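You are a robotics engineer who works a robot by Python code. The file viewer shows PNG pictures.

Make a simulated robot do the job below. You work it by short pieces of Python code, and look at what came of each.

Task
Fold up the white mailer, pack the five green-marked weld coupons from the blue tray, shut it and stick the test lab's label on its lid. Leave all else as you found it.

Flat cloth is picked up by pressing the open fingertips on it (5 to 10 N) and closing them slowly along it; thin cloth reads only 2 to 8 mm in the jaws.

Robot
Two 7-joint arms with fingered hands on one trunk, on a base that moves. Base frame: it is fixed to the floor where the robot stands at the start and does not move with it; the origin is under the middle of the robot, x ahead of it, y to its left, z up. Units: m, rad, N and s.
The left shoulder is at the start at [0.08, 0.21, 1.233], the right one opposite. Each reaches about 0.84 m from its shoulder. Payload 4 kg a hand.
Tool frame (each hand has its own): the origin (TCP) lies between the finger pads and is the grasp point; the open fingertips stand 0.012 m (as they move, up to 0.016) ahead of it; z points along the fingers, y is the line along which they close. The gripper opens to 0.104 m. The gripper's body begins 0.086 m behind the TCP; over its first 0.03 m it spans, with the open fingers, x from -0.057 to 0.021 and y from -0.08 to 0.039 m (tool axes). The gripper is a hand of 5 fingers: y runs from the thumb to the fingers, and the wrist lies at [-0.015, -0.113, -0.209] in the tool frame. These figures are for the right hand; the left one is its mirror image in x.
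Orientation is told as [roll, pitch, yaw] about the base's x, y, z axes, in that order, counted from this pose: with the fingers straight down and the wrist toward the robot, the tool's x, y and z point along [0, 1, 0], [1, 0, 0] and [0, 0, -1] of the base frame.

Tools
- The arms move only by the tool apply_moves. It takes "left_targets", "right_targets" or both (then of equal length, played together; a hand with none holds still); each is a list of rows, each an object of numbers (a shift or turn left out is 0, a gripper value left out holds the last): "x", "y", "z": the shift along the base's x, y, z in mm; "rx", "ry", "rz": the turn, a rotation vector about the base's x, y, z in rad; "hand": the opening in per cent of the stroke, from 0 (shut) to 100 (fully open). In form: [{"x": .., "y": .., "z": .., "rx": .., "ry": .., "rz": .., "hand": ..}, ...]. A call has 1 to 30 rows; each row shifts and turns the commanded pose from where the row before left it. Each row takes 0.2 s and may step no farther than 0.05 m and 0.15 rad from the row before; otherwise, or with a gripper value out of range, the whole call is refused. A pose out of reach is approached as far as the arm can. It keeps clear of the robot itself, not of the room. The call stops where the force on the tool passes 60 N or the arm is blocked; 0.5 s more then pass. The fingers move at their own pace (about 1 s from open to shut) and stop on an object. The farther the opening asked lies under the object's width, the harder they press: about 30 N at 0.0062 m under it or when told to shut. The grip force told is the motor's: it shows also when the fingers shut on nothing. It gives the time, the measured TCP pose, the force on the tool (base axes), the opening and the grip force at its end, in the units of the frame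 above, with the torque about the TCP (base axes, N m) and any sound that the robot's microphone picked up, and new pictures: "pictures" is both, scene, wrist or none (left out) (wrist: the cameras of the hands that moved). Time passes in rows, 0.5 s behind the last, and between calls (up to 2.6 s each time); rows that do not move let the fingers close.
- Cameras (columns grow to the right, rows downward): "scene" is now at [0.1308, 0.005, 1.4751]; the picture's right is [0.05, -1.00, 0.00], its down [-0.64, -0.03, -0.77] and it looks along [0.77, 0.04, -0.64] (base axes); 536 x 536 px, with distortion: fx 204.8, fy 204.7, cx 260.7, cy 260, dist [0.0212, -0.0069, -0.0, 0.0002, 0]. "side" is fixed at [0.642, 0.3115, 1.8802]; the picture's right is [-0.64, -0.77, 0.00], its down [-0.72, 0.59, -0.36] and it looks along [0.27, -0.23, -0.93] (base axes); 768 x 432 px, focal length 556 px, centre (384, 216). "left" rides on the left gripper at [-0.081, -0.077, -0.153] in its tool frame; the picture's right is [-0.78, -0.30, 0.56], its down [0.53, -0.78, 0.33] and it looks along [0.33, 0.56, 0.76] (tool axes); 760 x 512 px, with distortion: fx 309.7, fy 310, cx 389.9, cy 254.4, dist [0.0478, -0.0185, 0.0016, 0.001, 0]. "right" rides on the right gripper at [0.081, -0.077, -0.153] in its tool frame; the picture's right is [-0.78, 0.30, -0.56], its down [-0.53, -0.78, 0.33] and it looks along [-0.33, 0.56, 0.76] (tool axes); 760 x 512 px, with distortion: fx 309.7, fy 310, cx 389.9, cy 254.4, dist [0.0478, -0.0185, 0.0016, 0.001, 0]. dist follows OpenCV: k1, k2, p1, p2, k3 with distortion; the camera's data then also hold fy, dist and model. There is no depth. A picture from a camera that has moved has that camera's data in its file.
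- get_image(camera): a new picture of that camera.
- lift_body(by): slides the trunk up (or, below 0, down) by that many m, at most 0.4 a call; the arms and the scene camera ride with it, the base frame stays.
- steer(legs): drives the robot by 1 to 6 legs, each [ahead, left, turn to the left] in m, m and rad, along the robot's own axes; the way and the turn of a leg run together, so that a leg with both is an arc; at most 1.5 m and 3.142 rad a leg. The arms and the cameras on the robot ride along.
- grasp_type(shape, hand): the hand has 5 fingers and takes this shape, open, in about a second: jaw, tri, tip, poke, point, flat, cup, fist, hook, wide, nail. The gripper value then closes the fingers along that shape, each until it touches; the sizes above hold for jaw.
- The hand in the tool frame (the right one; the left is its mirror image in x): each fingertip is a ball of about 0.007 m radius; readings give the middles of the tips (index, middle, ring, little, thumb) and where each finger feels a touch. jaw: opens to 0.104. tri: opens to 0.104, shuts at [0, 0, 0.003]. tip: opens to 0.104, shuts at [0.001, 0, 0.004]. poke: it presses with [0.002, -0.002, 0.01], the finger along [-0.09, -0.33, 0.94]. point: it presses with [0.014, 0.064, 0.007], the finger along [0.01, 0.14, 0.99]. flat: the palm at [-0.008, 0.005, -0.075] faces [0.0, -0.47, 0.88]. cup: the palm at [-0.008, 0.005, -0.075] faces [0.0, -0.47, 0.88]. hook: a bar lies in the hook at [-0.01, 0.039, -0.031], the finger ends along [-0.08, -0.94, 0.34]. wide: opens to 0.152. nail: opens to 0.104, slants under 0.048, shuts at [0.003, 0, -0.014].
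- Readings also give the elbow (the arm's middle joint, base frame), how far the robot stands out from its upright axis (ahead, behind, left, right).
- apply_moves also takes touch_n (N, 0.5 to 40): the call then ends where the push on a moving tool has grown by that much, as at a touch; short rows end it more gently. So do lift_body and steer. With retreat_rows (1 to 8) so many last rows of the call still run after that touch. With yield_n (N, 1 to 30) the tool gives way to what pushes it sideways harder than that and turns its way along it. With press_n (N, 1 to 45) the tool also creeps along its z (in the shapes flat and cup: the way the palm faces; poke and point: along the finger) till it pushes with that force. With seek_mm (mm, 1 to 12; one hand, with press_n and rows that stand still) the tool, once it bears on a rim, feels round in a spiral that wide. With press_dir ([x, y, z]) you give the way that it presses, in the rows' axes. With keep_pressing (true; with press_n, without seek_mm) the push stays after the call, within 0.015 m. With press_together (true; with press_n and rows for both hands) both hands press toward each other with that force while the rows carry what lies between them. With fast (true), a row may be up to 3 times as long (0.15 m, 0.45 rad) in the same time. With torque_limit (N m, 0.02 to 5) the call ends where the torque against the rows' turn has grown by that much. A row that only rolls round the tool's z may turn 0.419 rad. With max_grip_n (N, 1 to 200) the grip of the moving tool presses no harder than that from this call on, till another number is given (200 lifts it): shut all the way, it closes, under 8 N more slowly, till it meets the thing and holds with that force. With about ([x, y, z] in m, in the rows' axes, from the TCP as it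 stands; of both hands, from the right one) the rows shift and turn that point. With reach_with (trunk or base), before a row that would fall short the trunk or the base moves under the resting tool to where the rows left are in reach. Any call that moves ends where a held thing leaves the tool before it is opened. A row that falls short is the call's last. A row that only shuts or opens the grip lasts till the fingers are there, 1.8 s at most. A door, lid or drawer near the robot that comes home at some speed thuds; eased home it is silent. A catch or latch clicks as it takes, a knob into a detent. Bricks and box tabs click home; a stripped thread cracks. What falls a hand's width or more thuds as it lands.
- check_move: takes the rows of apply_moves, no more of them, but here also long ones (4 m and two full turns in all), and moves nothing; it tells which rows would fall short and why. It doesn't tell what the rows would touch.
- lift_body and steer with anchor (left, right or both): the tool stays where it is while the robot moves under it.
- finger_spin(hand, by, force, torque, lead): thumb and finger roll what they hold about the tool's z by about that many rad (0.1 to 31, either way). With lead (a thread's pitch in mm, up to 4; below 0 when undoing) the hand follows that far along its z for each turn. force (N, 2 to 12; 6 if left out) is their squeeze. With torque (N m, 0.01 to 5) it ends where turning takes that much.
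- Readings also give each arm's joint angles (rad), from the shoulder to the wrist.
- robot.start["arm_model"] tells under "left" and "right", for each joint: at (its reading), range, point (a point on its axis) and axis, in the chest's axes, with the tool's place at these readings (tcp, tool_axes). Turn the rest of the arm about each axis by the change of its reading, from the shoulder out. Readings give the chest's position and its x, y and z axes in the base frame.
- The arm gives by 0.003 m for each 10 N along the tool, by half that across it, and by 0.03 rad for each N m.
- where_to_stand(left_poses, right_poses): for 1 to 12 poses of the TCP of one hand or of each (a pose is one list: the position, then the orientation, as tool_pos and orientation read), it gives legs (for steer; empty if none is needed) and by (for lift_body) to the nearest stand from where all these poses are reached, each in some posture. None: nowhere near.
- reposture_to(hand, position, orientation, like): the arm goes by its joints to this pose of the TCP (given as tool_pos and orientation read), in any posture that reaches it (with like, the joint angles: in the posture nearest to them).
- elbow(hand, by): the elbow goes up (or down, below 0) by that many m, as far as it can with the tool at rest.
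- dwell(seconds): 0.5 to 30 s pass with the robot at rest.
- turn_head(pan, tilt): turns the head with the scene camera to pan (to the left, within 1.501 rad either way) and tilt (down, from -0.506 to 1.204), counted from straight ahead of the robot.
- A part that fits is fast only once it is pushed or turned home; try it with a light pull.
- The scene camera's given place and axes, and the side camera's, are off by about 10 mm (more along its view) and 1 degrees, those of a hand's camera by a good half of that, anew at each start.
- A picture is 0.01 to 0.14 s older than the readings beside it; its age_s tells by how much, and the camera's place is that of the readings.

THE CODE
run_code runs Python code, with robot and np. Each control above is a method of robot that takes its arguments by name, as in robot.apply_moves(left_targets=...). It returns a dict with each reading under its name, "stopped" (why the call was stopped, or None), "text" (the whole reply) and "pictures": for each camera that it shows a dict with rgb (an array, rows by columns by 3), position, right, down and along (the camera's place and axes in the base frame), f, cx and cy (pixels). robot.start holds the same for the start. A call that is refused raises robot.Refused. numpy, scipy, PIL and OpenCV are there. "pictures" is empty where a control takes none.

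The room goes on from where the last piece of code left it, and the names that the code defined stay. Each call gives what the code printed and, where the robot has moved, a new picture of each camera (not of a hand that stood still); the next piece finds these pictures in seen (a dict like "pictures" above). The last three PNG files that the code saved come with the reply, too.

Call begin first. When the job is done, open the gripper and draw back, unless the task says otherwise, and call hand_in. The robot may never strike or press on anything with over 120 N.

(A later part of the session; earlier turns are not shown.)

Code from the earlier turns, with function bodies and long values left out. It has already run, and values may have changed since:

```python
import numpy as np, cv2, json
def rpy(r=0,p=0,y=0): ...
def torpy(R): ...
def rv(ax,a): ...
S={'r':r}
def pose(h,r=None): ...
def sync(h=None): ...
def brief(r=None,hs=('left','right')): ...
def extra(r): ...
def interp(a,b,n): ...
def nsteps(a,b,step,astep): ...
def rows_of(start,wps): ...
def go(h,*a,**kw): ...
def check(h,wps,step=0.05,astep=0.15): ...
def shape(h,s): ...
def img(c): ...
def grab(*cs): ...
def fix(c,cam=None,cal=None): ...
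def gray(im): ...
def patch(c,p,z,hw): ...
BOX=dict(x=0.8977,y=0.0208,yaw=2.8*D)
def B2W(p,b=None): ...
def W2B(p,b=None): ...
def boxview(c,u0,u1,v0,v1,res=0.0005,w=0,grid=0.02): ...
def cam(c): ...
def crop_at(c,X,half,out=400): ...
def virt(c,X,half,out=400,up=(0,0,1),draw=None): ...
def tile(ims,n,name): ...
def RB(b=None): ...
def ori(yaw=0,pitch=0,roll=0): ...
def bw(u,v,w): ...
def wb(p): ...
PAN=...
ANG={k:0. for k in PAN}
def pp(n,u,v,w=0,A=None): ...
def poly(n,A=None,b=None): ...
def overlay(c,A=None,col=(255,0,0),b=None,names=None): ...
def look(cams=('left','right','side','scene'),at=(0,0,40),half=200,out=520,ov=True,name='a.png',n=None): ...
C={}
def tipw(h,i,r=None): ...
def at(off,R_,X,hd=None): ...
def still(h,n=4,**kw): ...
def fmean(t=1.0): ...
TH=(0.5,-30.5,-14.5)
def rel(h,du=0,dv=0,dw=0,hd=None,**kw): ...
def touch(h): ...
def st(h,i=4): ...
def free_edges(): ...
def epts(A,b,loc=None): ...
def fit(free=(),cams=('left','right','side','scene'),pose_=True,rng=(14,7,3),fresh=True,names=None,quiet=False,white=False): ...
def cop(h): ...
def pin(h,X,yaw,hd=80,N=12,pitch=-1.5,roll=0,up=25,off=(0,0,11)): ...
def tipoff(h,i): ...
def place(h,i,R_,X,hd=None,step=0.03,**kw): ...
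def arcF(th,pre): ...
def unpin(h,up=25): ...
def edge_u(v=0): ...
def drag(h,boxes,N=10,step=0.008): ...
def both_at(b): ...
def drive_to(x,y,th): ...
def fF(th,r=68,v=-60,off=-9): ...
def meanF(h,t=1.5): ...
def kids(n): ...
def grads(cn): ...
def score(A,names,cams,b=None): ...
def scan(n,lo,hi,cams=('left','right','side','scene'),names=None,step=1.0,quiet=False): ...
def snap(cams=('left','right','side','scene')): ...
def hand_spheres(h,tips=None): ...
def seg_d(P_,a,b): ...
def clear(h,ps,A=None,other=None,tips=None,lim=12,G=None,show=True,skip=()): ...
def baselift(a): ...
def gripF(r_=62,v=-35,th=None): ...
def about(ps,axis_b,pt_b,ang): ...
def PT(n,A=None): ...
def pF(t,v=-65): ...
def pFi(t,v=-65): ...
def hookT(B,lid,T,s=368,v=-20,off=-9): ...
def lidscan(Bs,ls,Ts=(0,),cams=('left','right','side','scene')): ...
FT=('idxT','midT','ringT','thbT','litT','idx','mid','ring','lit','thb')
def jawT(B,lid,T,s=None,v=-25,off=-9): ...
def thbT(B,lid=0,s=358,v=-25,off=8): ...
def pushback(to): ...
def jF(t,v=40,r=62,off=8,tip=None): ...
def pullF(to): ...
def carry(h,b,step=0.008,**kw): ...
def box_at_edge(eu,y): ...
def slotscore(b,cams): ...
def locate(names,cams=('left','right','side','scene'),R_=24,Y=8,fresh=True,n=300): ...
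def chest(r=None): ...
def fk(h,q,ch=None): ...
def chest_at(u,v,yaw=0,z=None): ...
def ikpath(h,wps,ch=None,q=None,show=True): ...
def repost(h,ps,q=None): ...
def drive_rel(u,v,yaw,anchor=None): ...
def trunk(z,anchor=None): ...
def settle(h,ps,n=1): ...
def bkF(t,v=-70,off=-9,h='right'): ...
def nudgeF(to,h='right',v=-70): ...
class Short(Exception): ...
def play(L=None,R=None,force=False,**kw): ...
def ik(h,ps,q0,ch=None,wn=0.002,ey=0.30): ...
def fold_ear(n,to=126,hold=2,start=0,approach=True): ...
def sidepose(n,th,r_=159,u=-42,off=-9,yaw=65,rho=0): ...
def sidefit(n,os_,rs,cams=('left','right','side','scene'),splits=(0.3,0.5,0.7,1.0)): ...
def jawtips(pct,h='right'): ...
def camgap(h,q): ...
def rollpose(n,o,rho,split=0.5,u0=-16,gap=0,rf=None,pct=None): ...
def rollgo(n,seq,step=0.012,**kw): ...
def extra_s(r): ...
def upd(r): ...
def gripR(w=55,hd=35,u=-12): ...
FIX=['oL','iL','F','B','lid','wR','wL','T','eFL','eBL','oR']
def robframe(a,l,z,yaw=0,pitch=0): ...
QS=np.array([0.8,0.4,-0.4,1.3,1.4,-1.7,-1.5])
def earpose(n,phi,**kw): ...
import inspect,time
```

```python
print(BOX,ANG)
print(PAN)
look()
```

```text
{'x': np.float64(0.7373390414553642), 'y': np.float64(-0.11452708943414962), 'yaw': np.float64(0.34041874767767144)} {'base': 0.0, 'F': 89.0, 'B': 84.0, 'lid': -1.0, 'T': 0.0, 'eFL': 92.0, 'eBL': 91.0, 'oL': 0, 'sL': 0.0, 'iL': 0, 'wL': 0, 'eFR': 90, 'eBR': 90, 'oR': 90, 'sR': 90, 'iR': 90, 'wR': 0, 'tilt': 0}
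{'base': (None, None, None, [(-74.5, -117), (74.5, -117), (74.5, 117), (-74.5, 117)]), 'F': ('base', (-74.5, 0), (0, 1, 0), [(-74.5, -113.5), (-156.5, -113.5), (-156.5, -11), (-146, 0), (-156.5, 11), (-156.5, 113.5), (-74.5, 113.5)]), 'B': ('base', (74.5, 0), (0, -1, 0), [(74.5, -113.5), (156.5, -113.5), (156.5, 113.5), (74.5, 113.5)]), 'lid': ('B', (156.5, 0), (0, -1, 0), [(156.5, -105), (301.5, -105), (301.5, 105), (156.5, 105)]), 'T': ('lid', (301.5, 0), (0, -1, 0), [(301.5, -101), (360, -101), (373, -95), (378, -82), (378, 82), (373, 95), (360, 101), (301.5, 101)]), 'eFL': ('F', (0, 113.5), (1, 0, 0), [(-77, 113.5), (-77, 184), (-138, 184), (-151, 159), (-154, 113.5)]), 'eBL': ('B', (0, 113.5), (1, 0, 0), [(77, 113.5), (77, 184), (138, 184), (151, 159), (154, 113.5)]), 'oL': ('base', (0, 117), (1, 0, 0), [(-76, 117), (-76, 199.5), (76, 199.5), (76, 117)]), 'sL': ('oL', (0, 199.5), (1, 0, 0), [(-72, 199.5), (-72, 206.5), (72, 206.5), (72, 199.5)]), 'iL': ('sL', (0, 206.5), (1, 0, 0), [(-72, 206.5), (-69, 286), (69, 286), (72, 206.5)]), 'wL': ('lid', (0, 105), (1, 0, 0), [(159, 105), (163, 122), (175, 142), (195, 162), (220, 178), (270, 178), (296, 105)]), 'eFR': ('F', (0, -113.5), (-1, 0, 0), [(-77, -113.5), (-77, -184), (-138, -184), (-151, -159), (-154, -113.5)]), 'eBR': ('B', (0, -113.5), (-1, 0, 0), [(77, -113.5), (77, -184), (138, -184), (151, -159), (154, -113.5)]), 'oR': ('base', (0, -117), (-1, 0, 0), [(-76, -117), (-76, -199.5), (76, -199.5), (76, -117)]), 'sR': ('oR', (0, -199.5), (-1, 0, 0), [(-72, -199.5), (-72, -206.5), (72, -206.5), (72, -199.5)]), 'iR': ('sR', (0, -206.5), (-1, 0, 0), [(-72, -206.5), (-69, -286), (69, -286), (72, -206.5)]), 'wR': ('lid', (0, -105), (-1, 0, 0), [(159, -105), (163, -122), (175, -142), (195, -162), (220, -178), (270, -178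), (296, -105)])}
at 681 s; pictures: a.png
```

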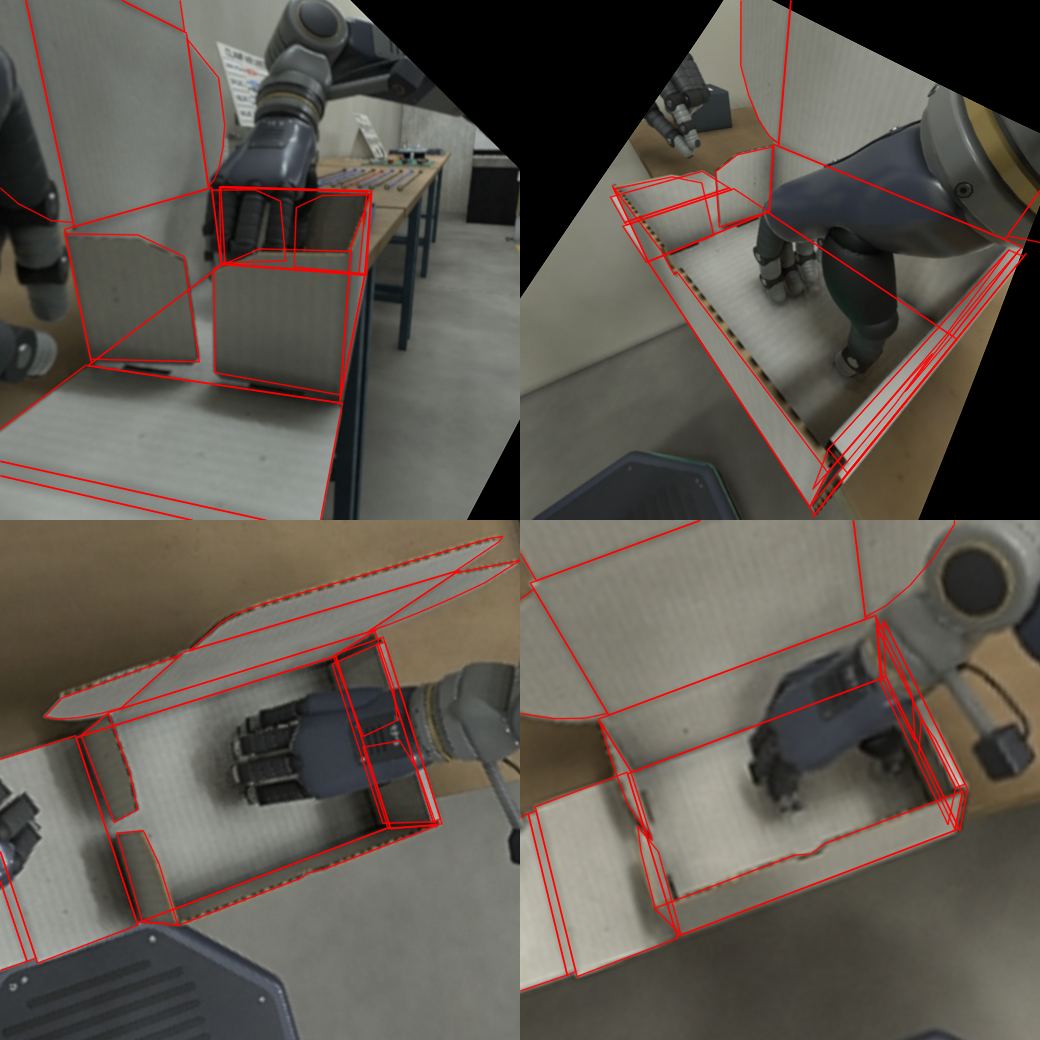

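```python
sync('left'); rel('left',-20,25,25,quiet=True)
drive_rel(-480,10,-2,'right')
still('right',4,press_n=20,keep_pressing=True,quiet=True)
print(fmean(0.6), np.round(wb(pose('right')[0]),1), np.round(wb(pose('left')[0]),1))
shape('left','nail'); sync('left'); rel('left',0,0,0,hd=45,quiet=True); still('left',3,quiet=True)
print(np.round(np.array(S['r']['left_fingertips'])*1000,1), TH, S['r']['left_joint angles'])
print(FIX)
locate(FIX,R_=0)
for ps in [sidepose('L',0,r_=200,off=70),sidepose('L',0,r_=195,off=10),sidepose('L',0,r_=195,off=-15),sidepose('L',0,off=-15),sidepose('L',30),sidepose('L',65)]:
    q,e=ik('left',ps,np.array(QS),ey=0.34); print(np.round(q,2),round(e,4),camgap('left',q)); clear('left',ps)
print([round(edge_u(v)) for v in (117,200,276,286,312)])
```

```text
base [-480.   10.    0.] -2.3 None
{'left': array([ 0.1 ,  0.28, -0.9 ]), 'right': array([-3.43, -1.01, 21.4 ])} [ -5.9 -42.8  12.4] [-96.6 227.2  95.4]
[[ -0.4  32.1 -13.2]
 [  9.1  -4.7 -46.9]
 [ 24.9  -6.5 -54.7]
 [ 36.6  -7.5 -60.8]
 [ -0.9 -31.1 -13.7]] (0.5, -30.5, -14.5) [1.527, 0.361, -1.025, 1.464, 1.665, -1.813, -1.541]
['oL', 'iL', 'F', 'B', 'lid', 'wR', 'wL', 'T', 'eFL', 'eBL', 'oR']
locate [ 738.3  -114.45   19.45] 656 slots 19
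[ 1.21  0.47 -0.7   1.29  1.47 -1.67 -1.51] 0.0 57
L clear: 
[ 1.24  0.46 -0.81  1.13  1.5  -1.58 -1.68] 0.0 68
L clear: thbT-table:4 thb-table:8
[ 1.22  0.46 -0.82  1.05  1.5  -1.55 -1.76] 0.0 73
L clear: thbT-table:-21 thb-table:-17 idxT-iL:8 idxT-table:10
[ 1.33  0.44 -1.06  1.14  1.57 -1.43 -1.71] 0.0 82
L clear: thbT-table:-21 thb-table:-17 thb-iL:2 thbT-iL:6 idxT-iL:8 idxT-table:10
[ 1.34  0.45 -1.02  1.47  1.48 -1.49 -1.38] 0.0 76
L clear: 
[ 1.14  0.47 -0.98  1.75  1.31 -1.47 -0.98] 0.0 90
L clear: 
[-28, -17, -7, -6, -2]
at 690 s; pictures: scene, left, side
```

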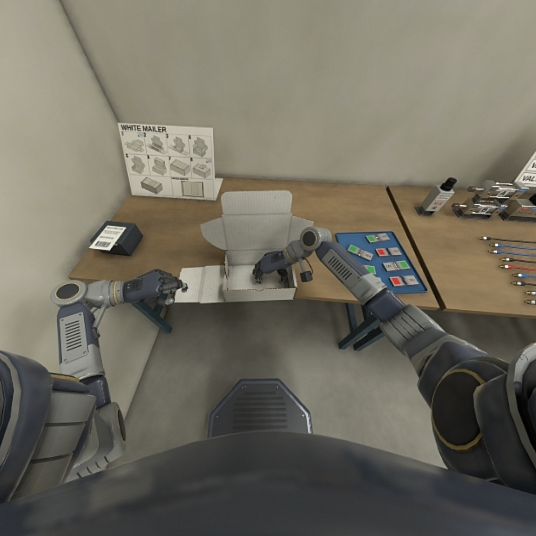

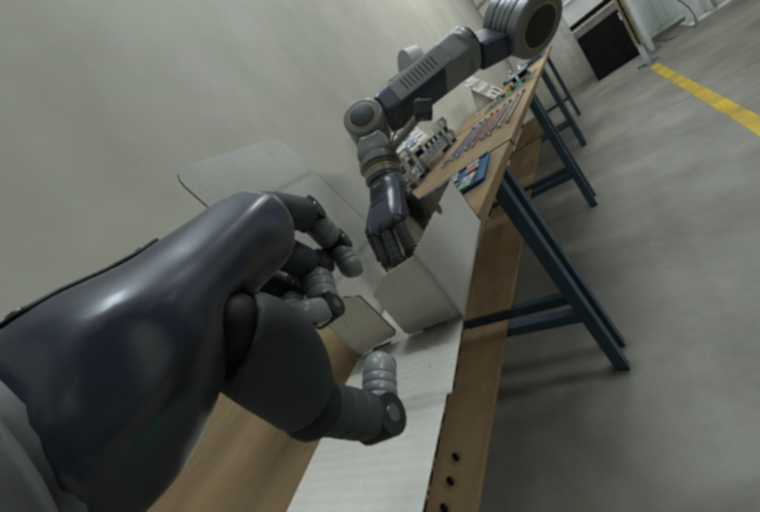

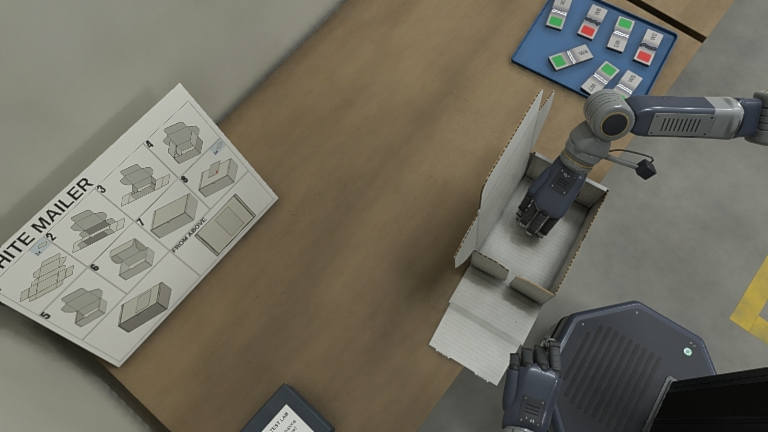

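```python
src=inspect.getsource(clear).replace("X[:,0]<edge_u()-rs","X[:,0]<edge_u(X[:,1])-rs")
exec(src)
n='L'; h='left'
go(h,sidepose(n,0,r_=200,off=70)[:2]+(45,),quiet=True)
settle(h,sidepose(n,0,r_=195,off=10))
print(S['r']['left_joint angles'],camgap(h,S['r']['left_joint angles']),np.round(wb(tipw(h,4)),1))
clear(h,sidepose(n,0,r_=195,off=-15)); clear(h,sidepose(n,0,off=-15))
go(h,[sidepose(n,0,r_=195,off=-15),sidepose(n,0,off=-15)],step=0.012,quiet=True)
print(fmean(0.6),np.round(wb(tipw(h,4)),1),touch(h))
look(at=(0,200,20),half=160)
```

```text
[1.328, 0.496, -0.97, 1.14, 1.58, -1.527, -1.686] 73 [-42.7 312.1   8.7]
L clear: idxT-iL:8
L clear: thb-iL:2 thbT-iL:6 idxT-iL:8 idxT-table:10
{'left': array([ 0.16, -0.16,  0.3 ]), 'right': array([-1.75, -0.76, 21.4 ])} [-41.8 276.1 -14.9] None
at 696 s; pictures: scene, left, side, a.png
```

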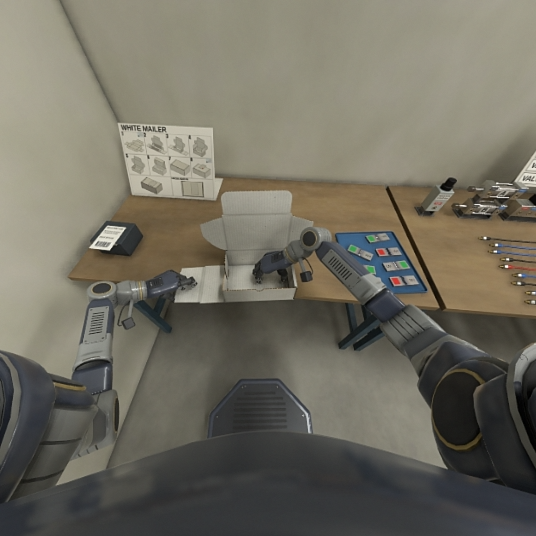

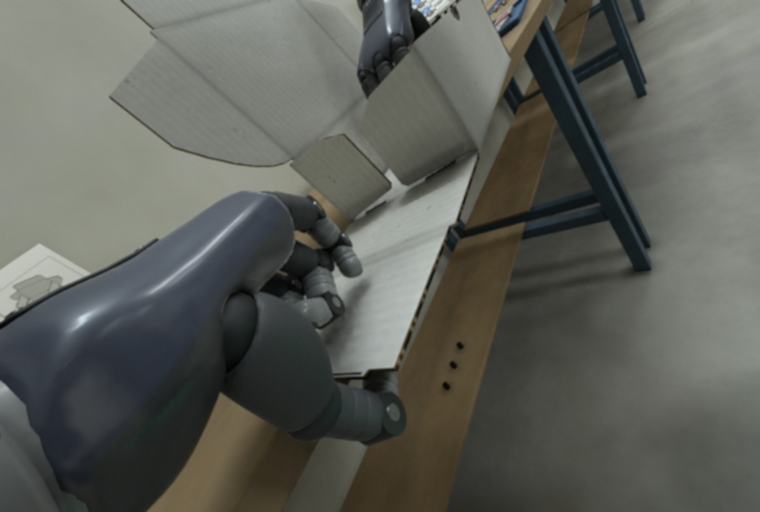

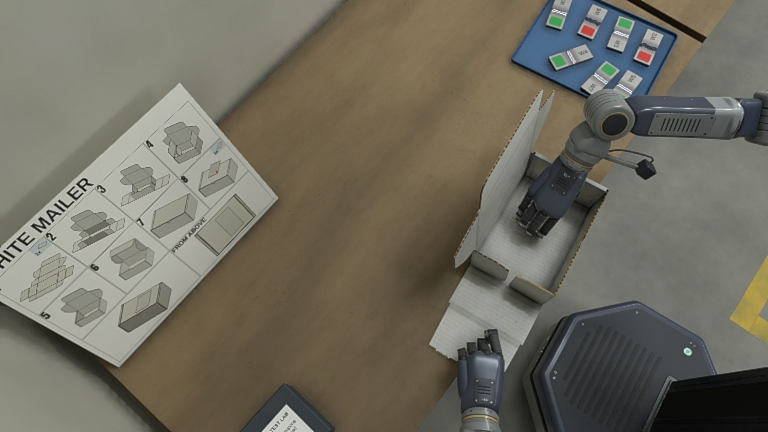

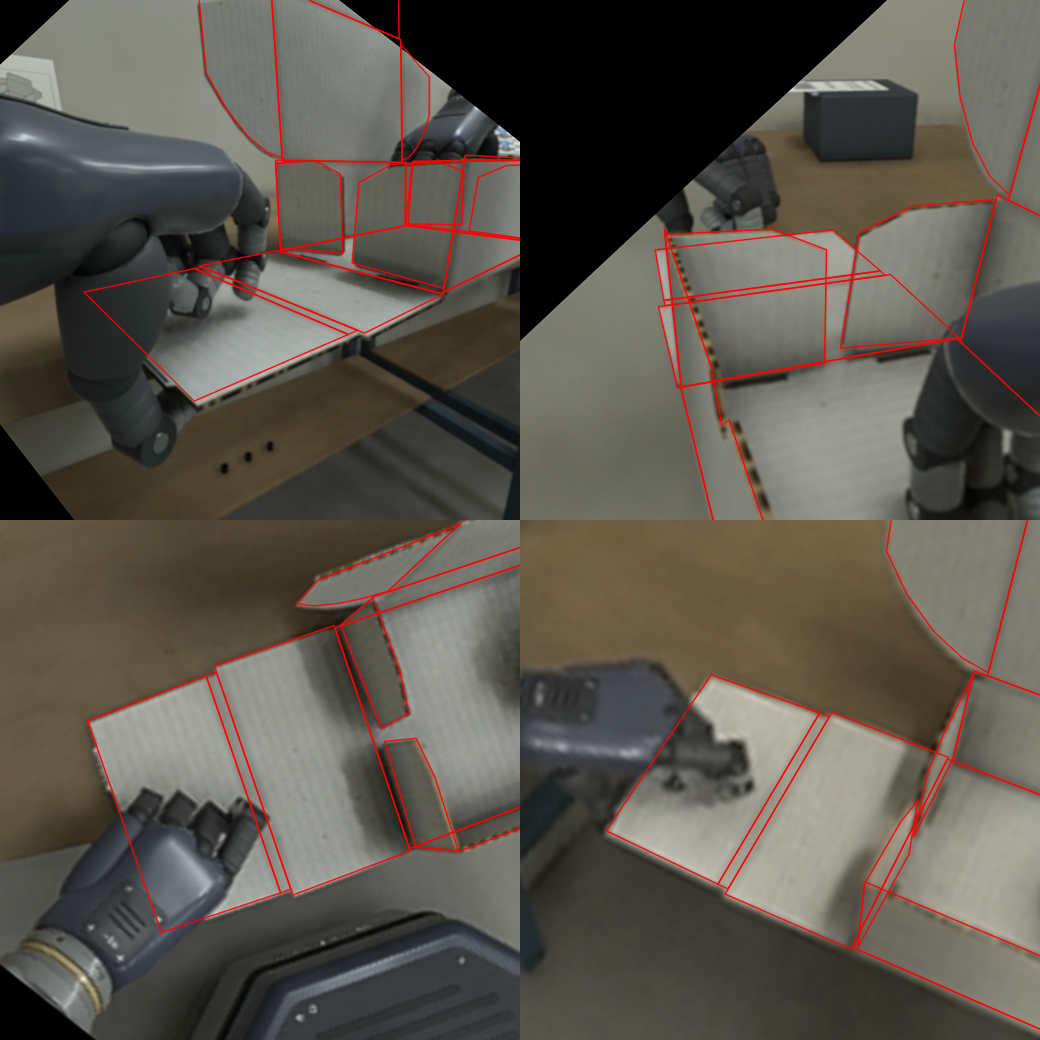

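```python
go(h,[sidepose(n,t) for t in range(0,66,5)],step=0.015,quiet=True)
print(fmean(0.6),np.round(wb(tipw(h,4)),1),touch(h),camgap(h,S['r']['left_joint angles']))
snap(); sidefit(n,range(46,76,2),range(0,36,3),splits=(0.5,))
look(at=(0,140,80),half=180)
```

```text
{'left': array([-0.18,  0.7 , -0.3 ]), 'right': array([-2.05, -1.61, 19.5 ])} [-42.4 192.4 139.3] [None, None, None, None, [-0.0039, -0.0249, -0.0141]] 93
side L o 56 rho 18 split 0.5 103
at 700 s; pictures: scene, left, side, a.png
```

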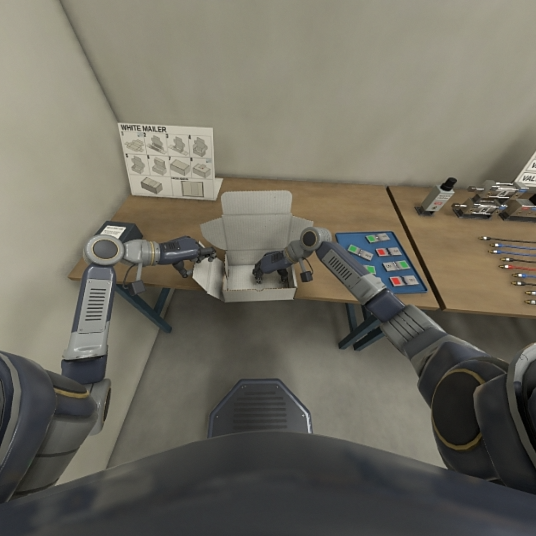

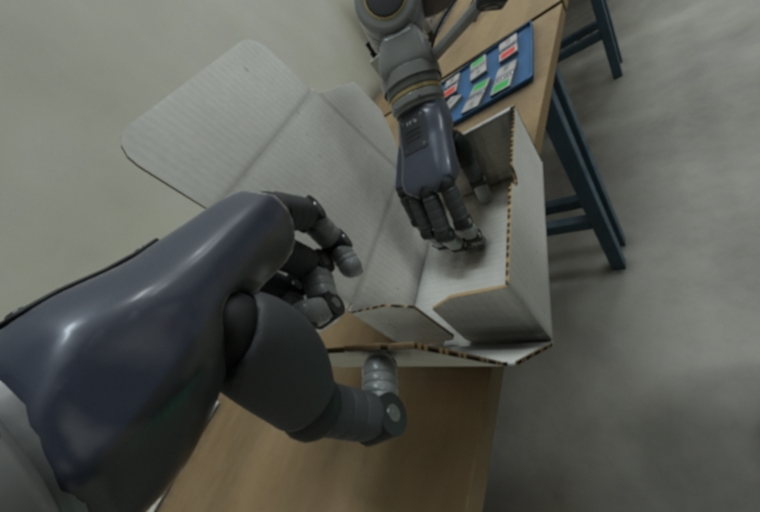

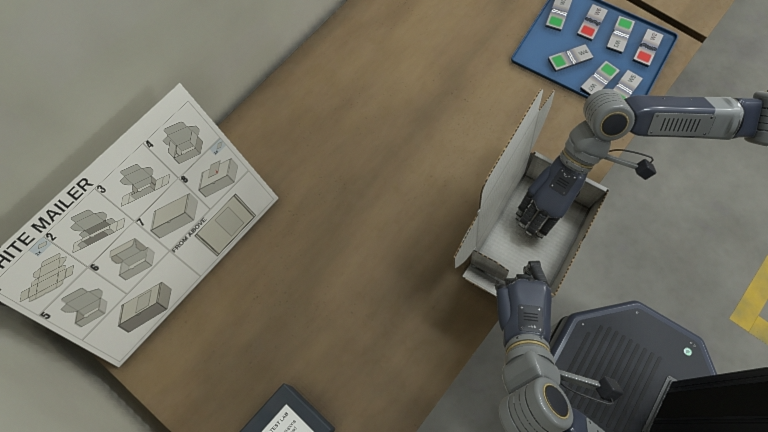

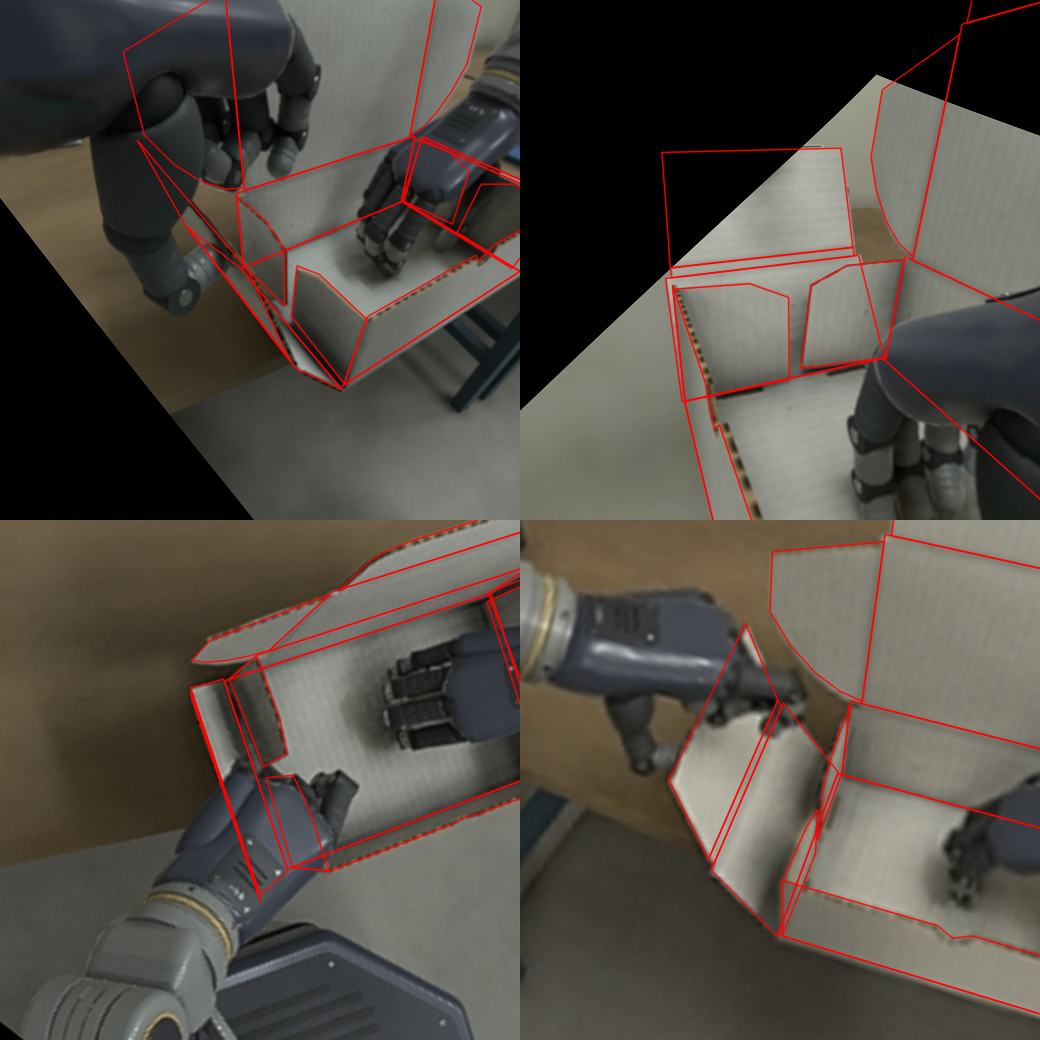

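```python
go(h,[sidepose(n,t,rho=r_) for t,r_ in [(58,17),(66,18),(74,20),(82,20),(89,22),(91,30),(91,40),(91,50)]],step=0.012,quiet=True)
print(fmean(1.5),np.round(wb(tipw(h,4)),1),touch(h),camgap(h,S['r']['left_joint angles']))
ANG.update(oL=90,sL=25,iL=25)
look(at=(0,110,80),half=160,name='b.png')
go(h,[sidepose(n,t,rho=r_) for t,r_ in [(88,30),(78,18),(66,12),(54,6),(46,0)]],step=0.015,quiet=True)
go(h,sidepose(n,46,r_=215,off=-15),step=0.02,quiet=True)
print(fmean(0.6))
snap(); sidefit(n,range(40,76,2),range(0,36,3),splits=(0.5,))
look(at=(0,140,80),half=180)
```

```text
{'left': array([0.03, 1.58, 1.4 ]), 'right': array([-2.45, -0.62, 21.1 ])} [-43.   64.3 139.3] [None, None, None, None, [-0.0071, -0.0269, -0.0071]] 114
{'left': array([-0.45, -0.37,  0.  ]), 'right': array([-1.66, -0.79, 20.1 ])}
side L o 54 rho 15 split 0.5 141
at 710 s; pictures: scene, left, side, b.png, a.png
```

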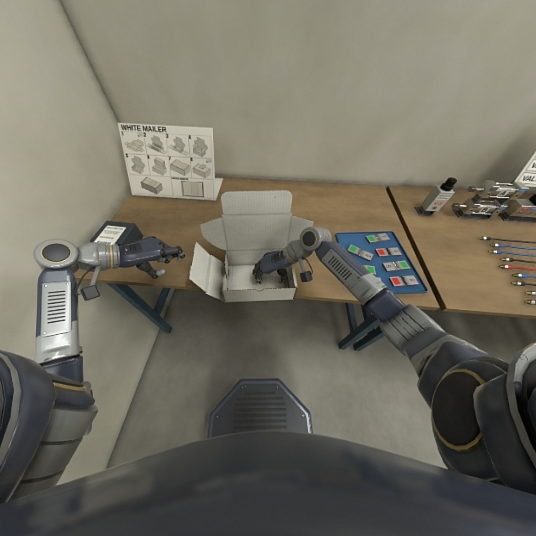

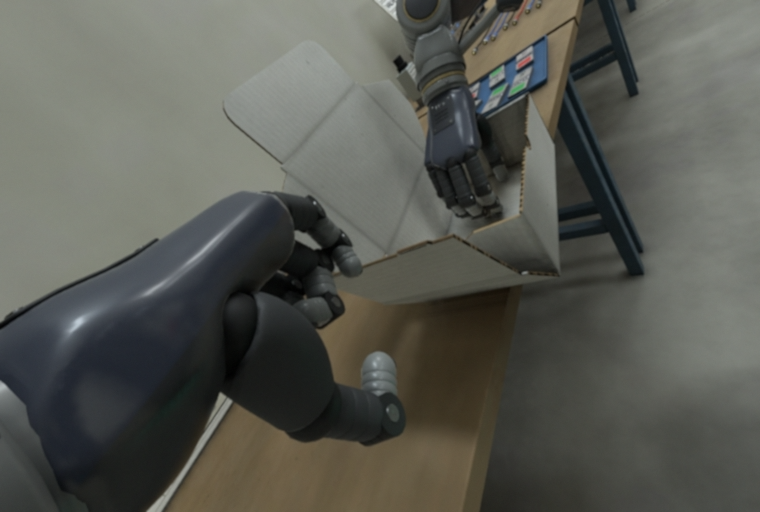

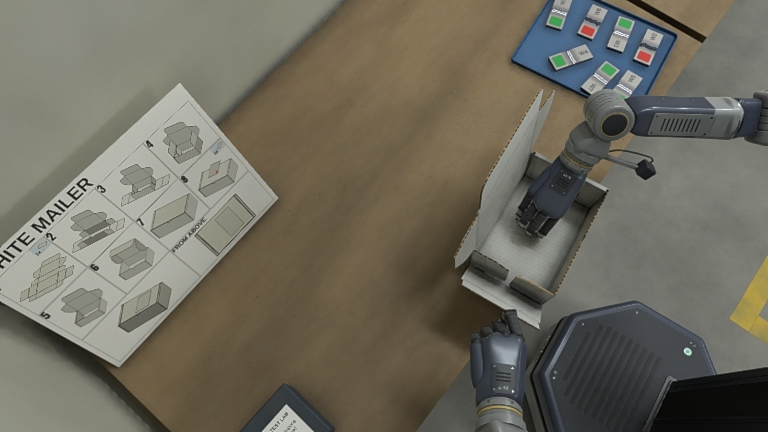

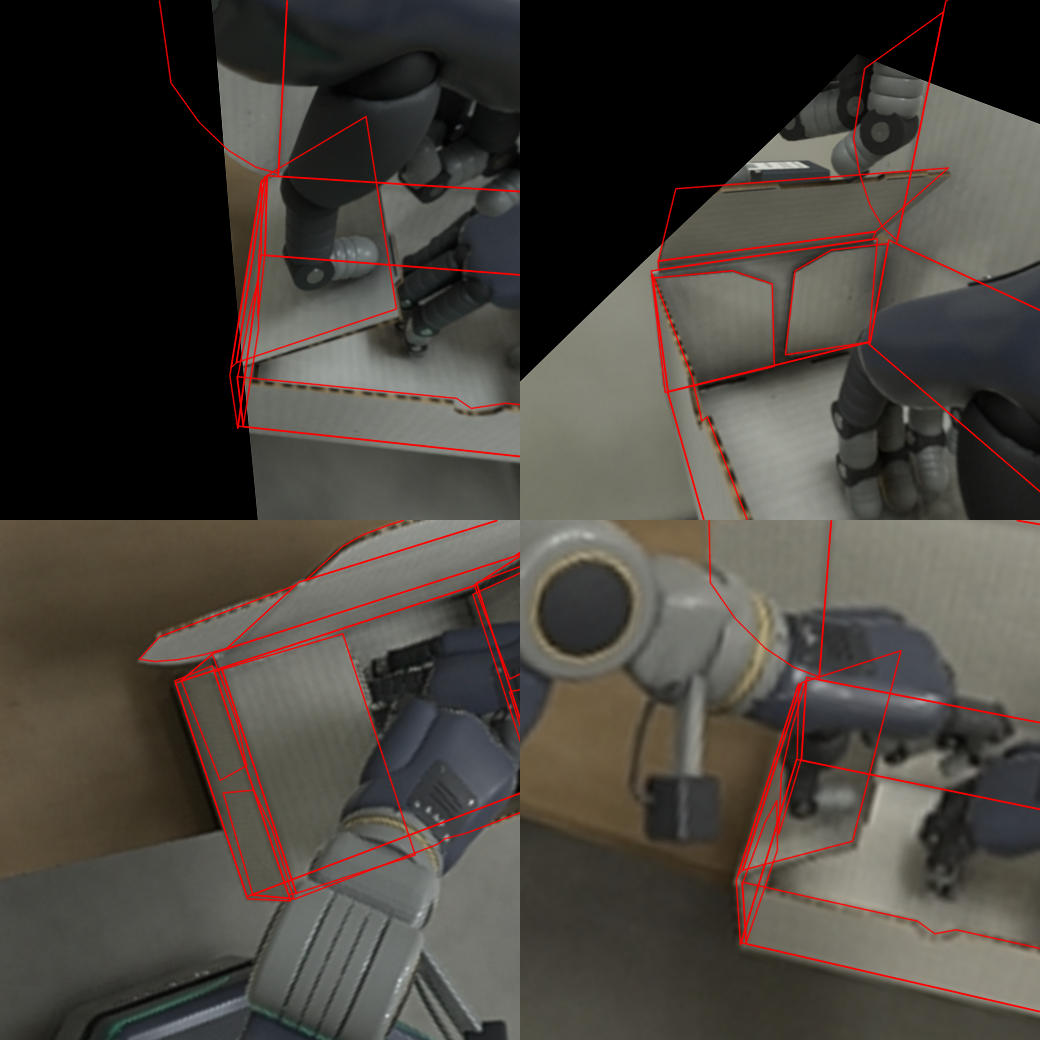

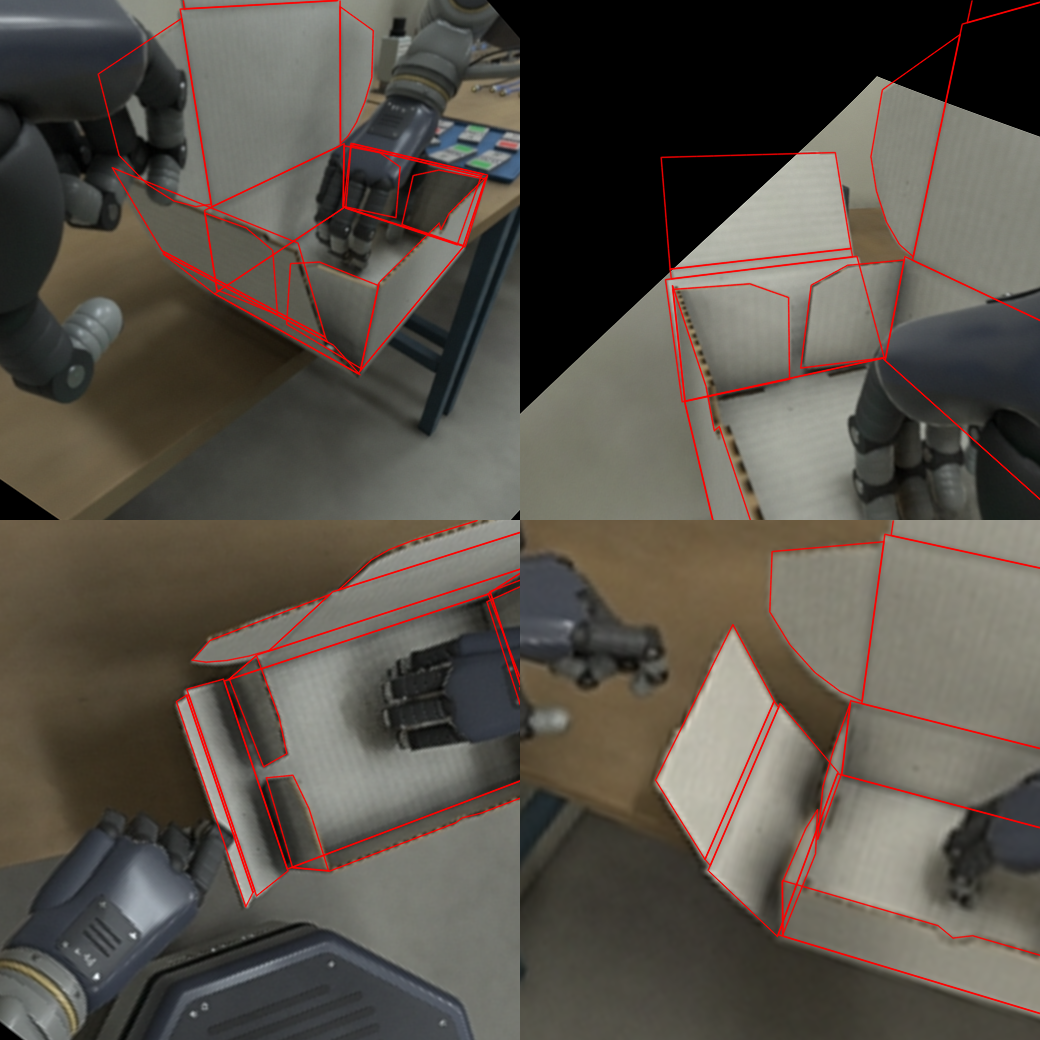

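```python
rel(h,-10,50,10,quiet=True); shape(h,'jaw'); sync(h); rel(h,0,0,0,hd=68,quiet=True); still(h,3,quiet=True)
q=np.array([0.78,0.28,-0.4,1.41,1.41,-1.7,-1.49])
ps0,_=rollpose(n,54,15,gap=28); q0,e=ik(h,ps0,q,ey=0.34); print(np.round(q0,2),e,camgap(h,q0),np.round(wb(ps0[0])),np.round(wb(pose(h)[0])),S['r']['left_joint angles'])
clear(h,ps0,tips=jawtips(68,h))
q=q0
for a in [(54,15),(62,17),(72,19),(82,22),(90,28),(91,40),(91,52),(91,72),(91,90),(90,106),(90,124),(90,146),(90,164),(90,178)]:
    ps,A=rollpose(n,*a); q,e=ik(h,ps,q,ey=0.34); print(a,np.round(q,2),round(e,4),camgap(h,q),round(ps[2]),end=' '); clear(h,ps,A,other=pose('right'),tips=jawtips(max(ps[2],0),h))
```

```text
[ 1.45  0.44 -0.99  1.36  1.74 -1.55 -1.53] 2.906956525106425e-05 69 [-32. 258.  97.] [-38. 296. 154.] [1.379, 0.66, -0.922, 1.524, 1.627, -1.644, -1.225]
L clear: 
(54, 15) [ 1.53  0.44 -1.14  1.45  1.76 -1.46 -1.48] 0.0 77 68 L clear: idx-iL:-3 idxT-iL:-3 mid-iL:2 midT-iL:4
(62, 17) [ 1.44  0.44 -1.1   1.49  1.73 -1.47 -1.42] 0.0 77 68 L clear: idxT-iL:-3 idx-iL:-1 mid-iL:3 midT-iL:4
(72, 19) [ 1.32  0.45 -1.04  1.51  1.69 -1.48 -1.37] 0.0 76 68 L clear: idxT-iL:-3 idx-iL:2 midT-iL:3 mid-iL:5 ringT-iL:11
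(82, 22) [ 1.18  0.46 -0.99  1.51  1.66 -1.48 -1.34] 0.0 77 68 L clear: idxT-iL:-2 midT-iL:2 idx-iL:5 mid-iL:7 ringT-iL:10
(90, 28) [ 1.04  0.49 -0.94  1.48  1.64 -1.49 -1.34] 0.0 76 68 L clear: idxT-iL:-2 midT-iL:1 ringT-iL:7 idx-iL:8 mid-iL:9
(91, 40) [ 0.93  0.53 -0.9   1.42  1.63 -1.52 -1.36] 0.0 73 68 L clear: idxT-iL:-1 midT-iL:0 ringT-iL:5 idx-iL:11 mid-iL:11
(91, 52) [ 0.85  0.57 -0.87  1.35  1.62 -1.55 -1.39] 0.0 70 68 L clear: idxT-iL:-1 midT-iL:0 ringT-iL:4
(91, 72) [ 0.8   0.59 -0.89  1.3   1.6  -1.54 -1.42] 0.0 70 68 L clear: idxT-iL:-1 midT-iL:-1 ringT-iL:3
(91, 90) [ 0.79  0.59 -0.92  1.29  1.57 -1.51 -1.43] 0.0 73 68 L clear: idxT-iL:0 midT-iL:0 ringT-iL:3 thbT-oL:10
(90, 106) [ 0.79  0.59 -0.95  1.28  1.56 -1.48 -1.44] 0.0 75 57 L clear: idxT-iL:-1 midT-iL:-1 thbT-oL:0 ringT-iL:2 thbT-eFL:6
(90, 124) [ 0.77  0.6  -0.97  1.33  1.43 -1.47 -1.36] 0.0 78 49 L clear: idxT-iL:-1 midT-iL:-1 thbT-oL:0 ringT-iL:2 thbT-eFL:6 thb-oL:11 idx-iL:11 litT-iL:11
(90, 146) [ 0.73  0.62 -1.    1.36  1.3  -1.47 -1.27] 0.0 79 36 L clear: thbT-oL:0 idxT-iL:0 midT-iL:0 ringT-iL:1 thbT-eFL:5 litT-iL:8 thb-oL:10 idx-iL:10 lit-iL:12
(90, 164) [ 0.71  0.64 -1.02  1.38  1.2  -1.48 -1.21] 0.0 80 23 L clear: thbT-oL:0 idxT-iL:0 midT-iL:0 ringT-iL:0 thbT-eFL:5 litT-iL:5 lit-iL:7 idx-iL:8 thb-oL:9 ring-iL:11 mid-iL:12
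(90, 178) [ 0.71  0.64 -1.02  1.38  1.16 -1.49 -1.2 ] 0.0 80 11 L clear: thbT-oL:0 idxT-iL:0 midT-iL:0 ringT-iL:0 lit-iL:2 litT-iL:2 midT-eFL:4 idxT-eFL:5 thbT-eFL:5 idx-iL:5 ringT-eBL:6 lit-sL:7 lit-eBL:8 litT-eBL:8 ring-iL:8 thb-oL:9 idx-eFL:10 midT-eBL:10 idxT-oL:10 midT-oL:10 ringT-oL:10 mid-iL:10 thbT-iL:10 litT-oL:12
at 714 s; pictures: scene, left, side
```

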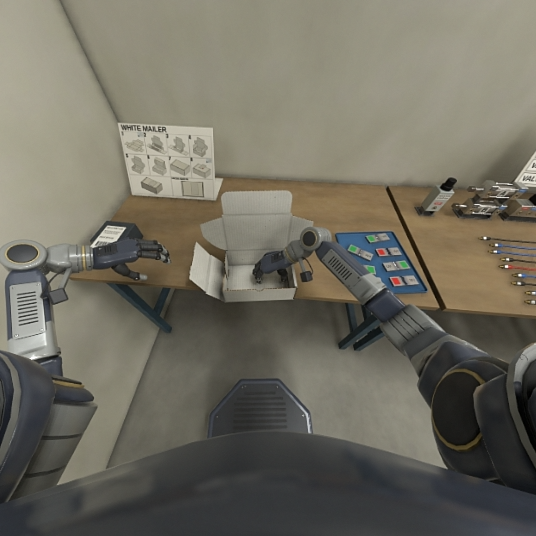

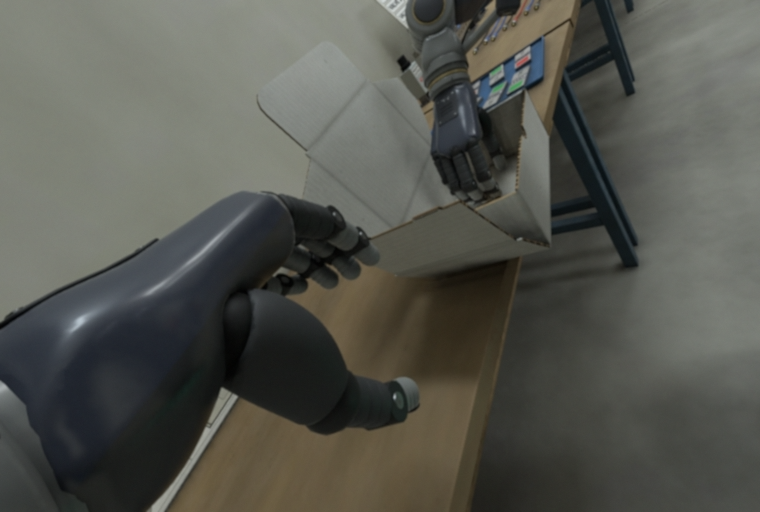

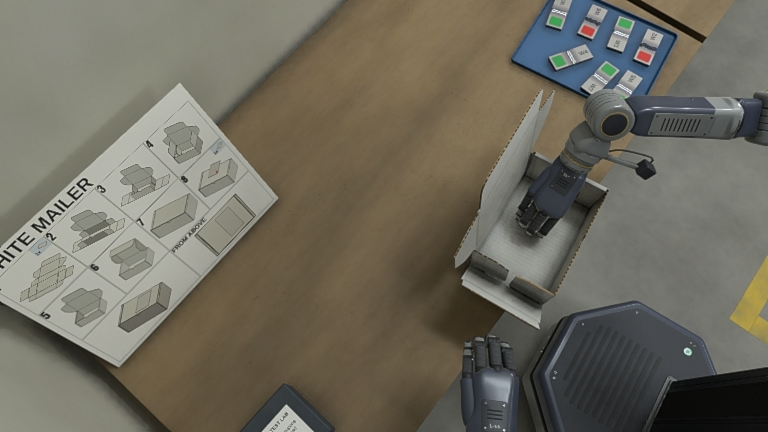

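```python
ps0b,_=rollpose(n,54,15,gap=50)
go(h,ps0b,quiet=True); settle(h,ps0)
print(S['r']['left_joint angles'],camgap(h,S['r']['left_joint angles']))
rollgo(n,[(54,15),(62,17),(72,19),(82,22),(90,28),(91,40),(91,52)])
rollgo(n,[(91,62),(91,72),(91,82),(91,90)])
ANG.update(oL=90,sL=45,iL=45)
look(at=(0,100,70),half=150)
```

```text
[1.421, 0.403, -0.916, 1.367, 1.702, -1.59, -1.531] 65
(91, 52) {'left': array([-1.02,  1.31,  1.1 ]), 'right': array([-2.13, -0.63, 19.8 ])} 0.0696 0.1 [[-10.0, 46.0, 11.0], [8.0, 42.0, 12.0], None, None, None] 76
(91, 90) {'left': array([-0.29, -0.53,  1.5 ]), 'right': array([-1.09, -0.68, 19.2 ])} 0.07 0.1 [None, [9.0, 44.0, 12.0], None, None, None] 79
at 723 s; pictures: scene, left, side, a.png
```

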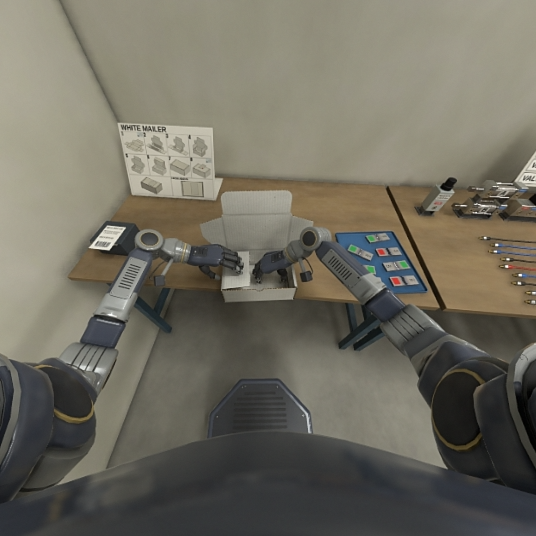

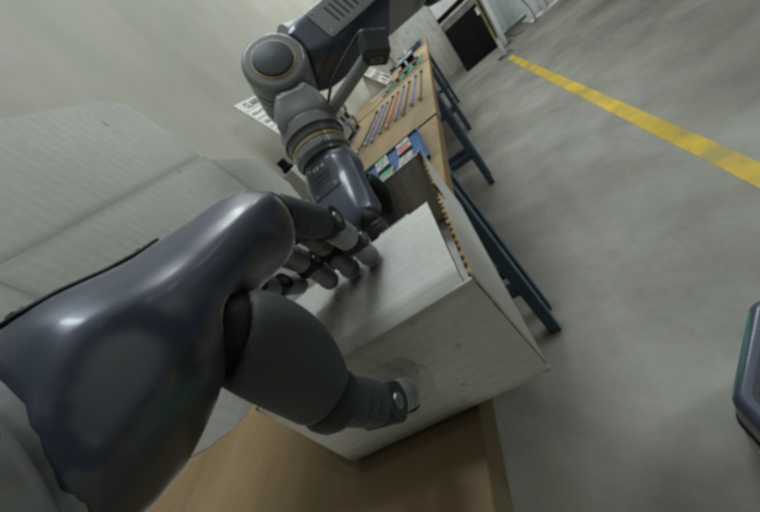

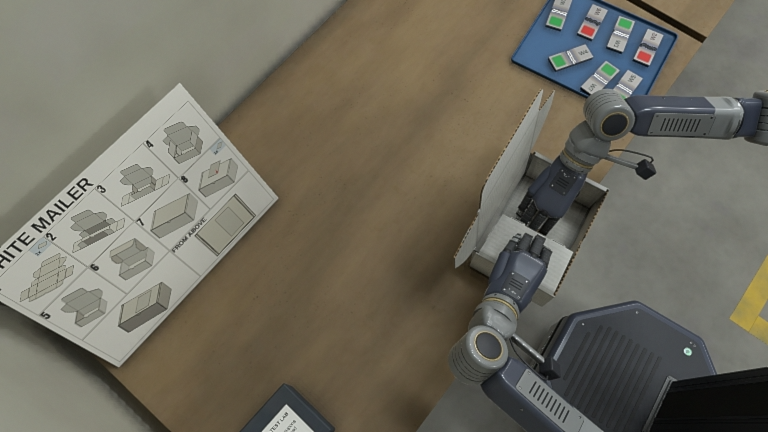

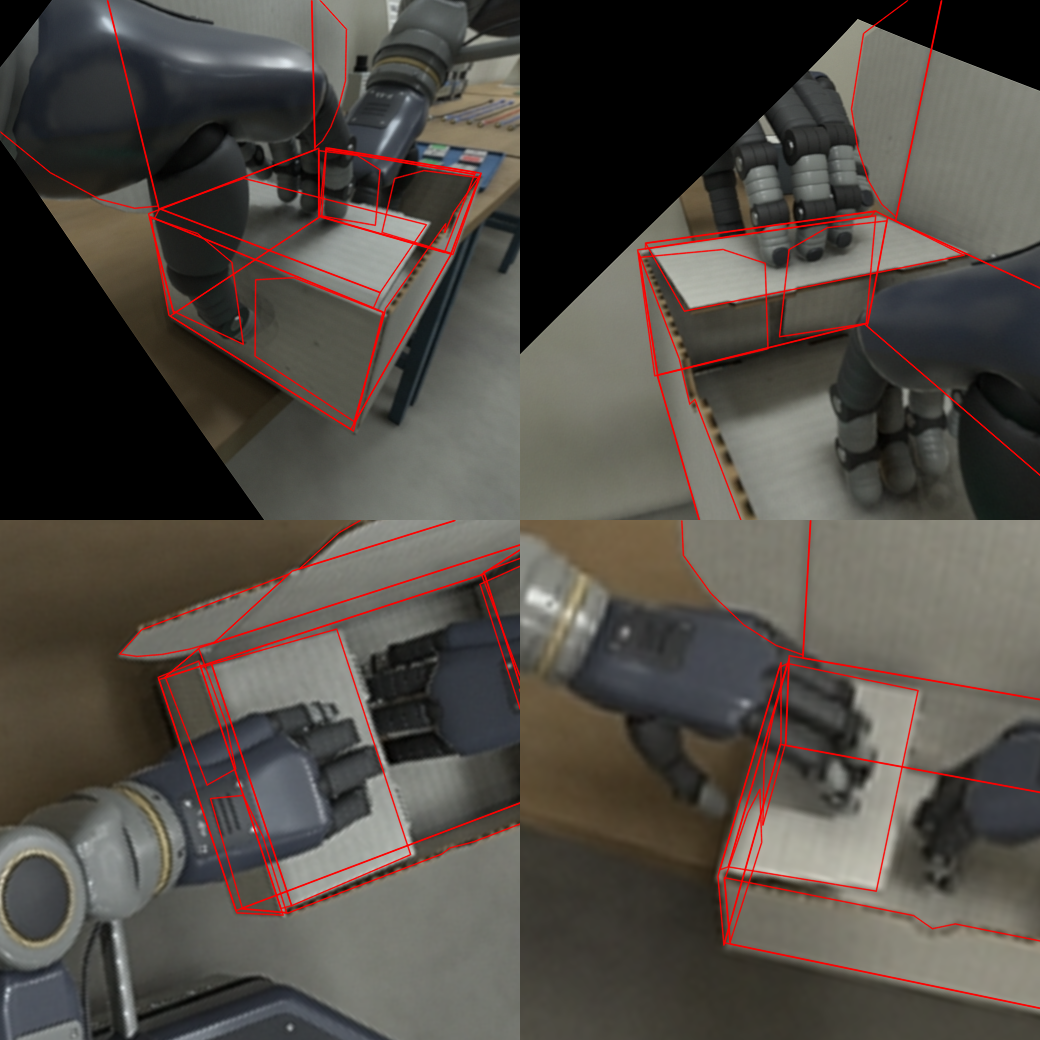

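```python
ims=[]
for c,a_,hf in (('left',(-72,70,82),70),('right',(-72,70,82),70),('side',(-20,70,82),110),('right',(72,70,82),70)):
    v=virt(C[c],bw(*a_),hf/1000,520); ims.append(v['rgb'])
tile(ims,2,'a.png')
```

```text
at 723 s; pictures: a.png
```

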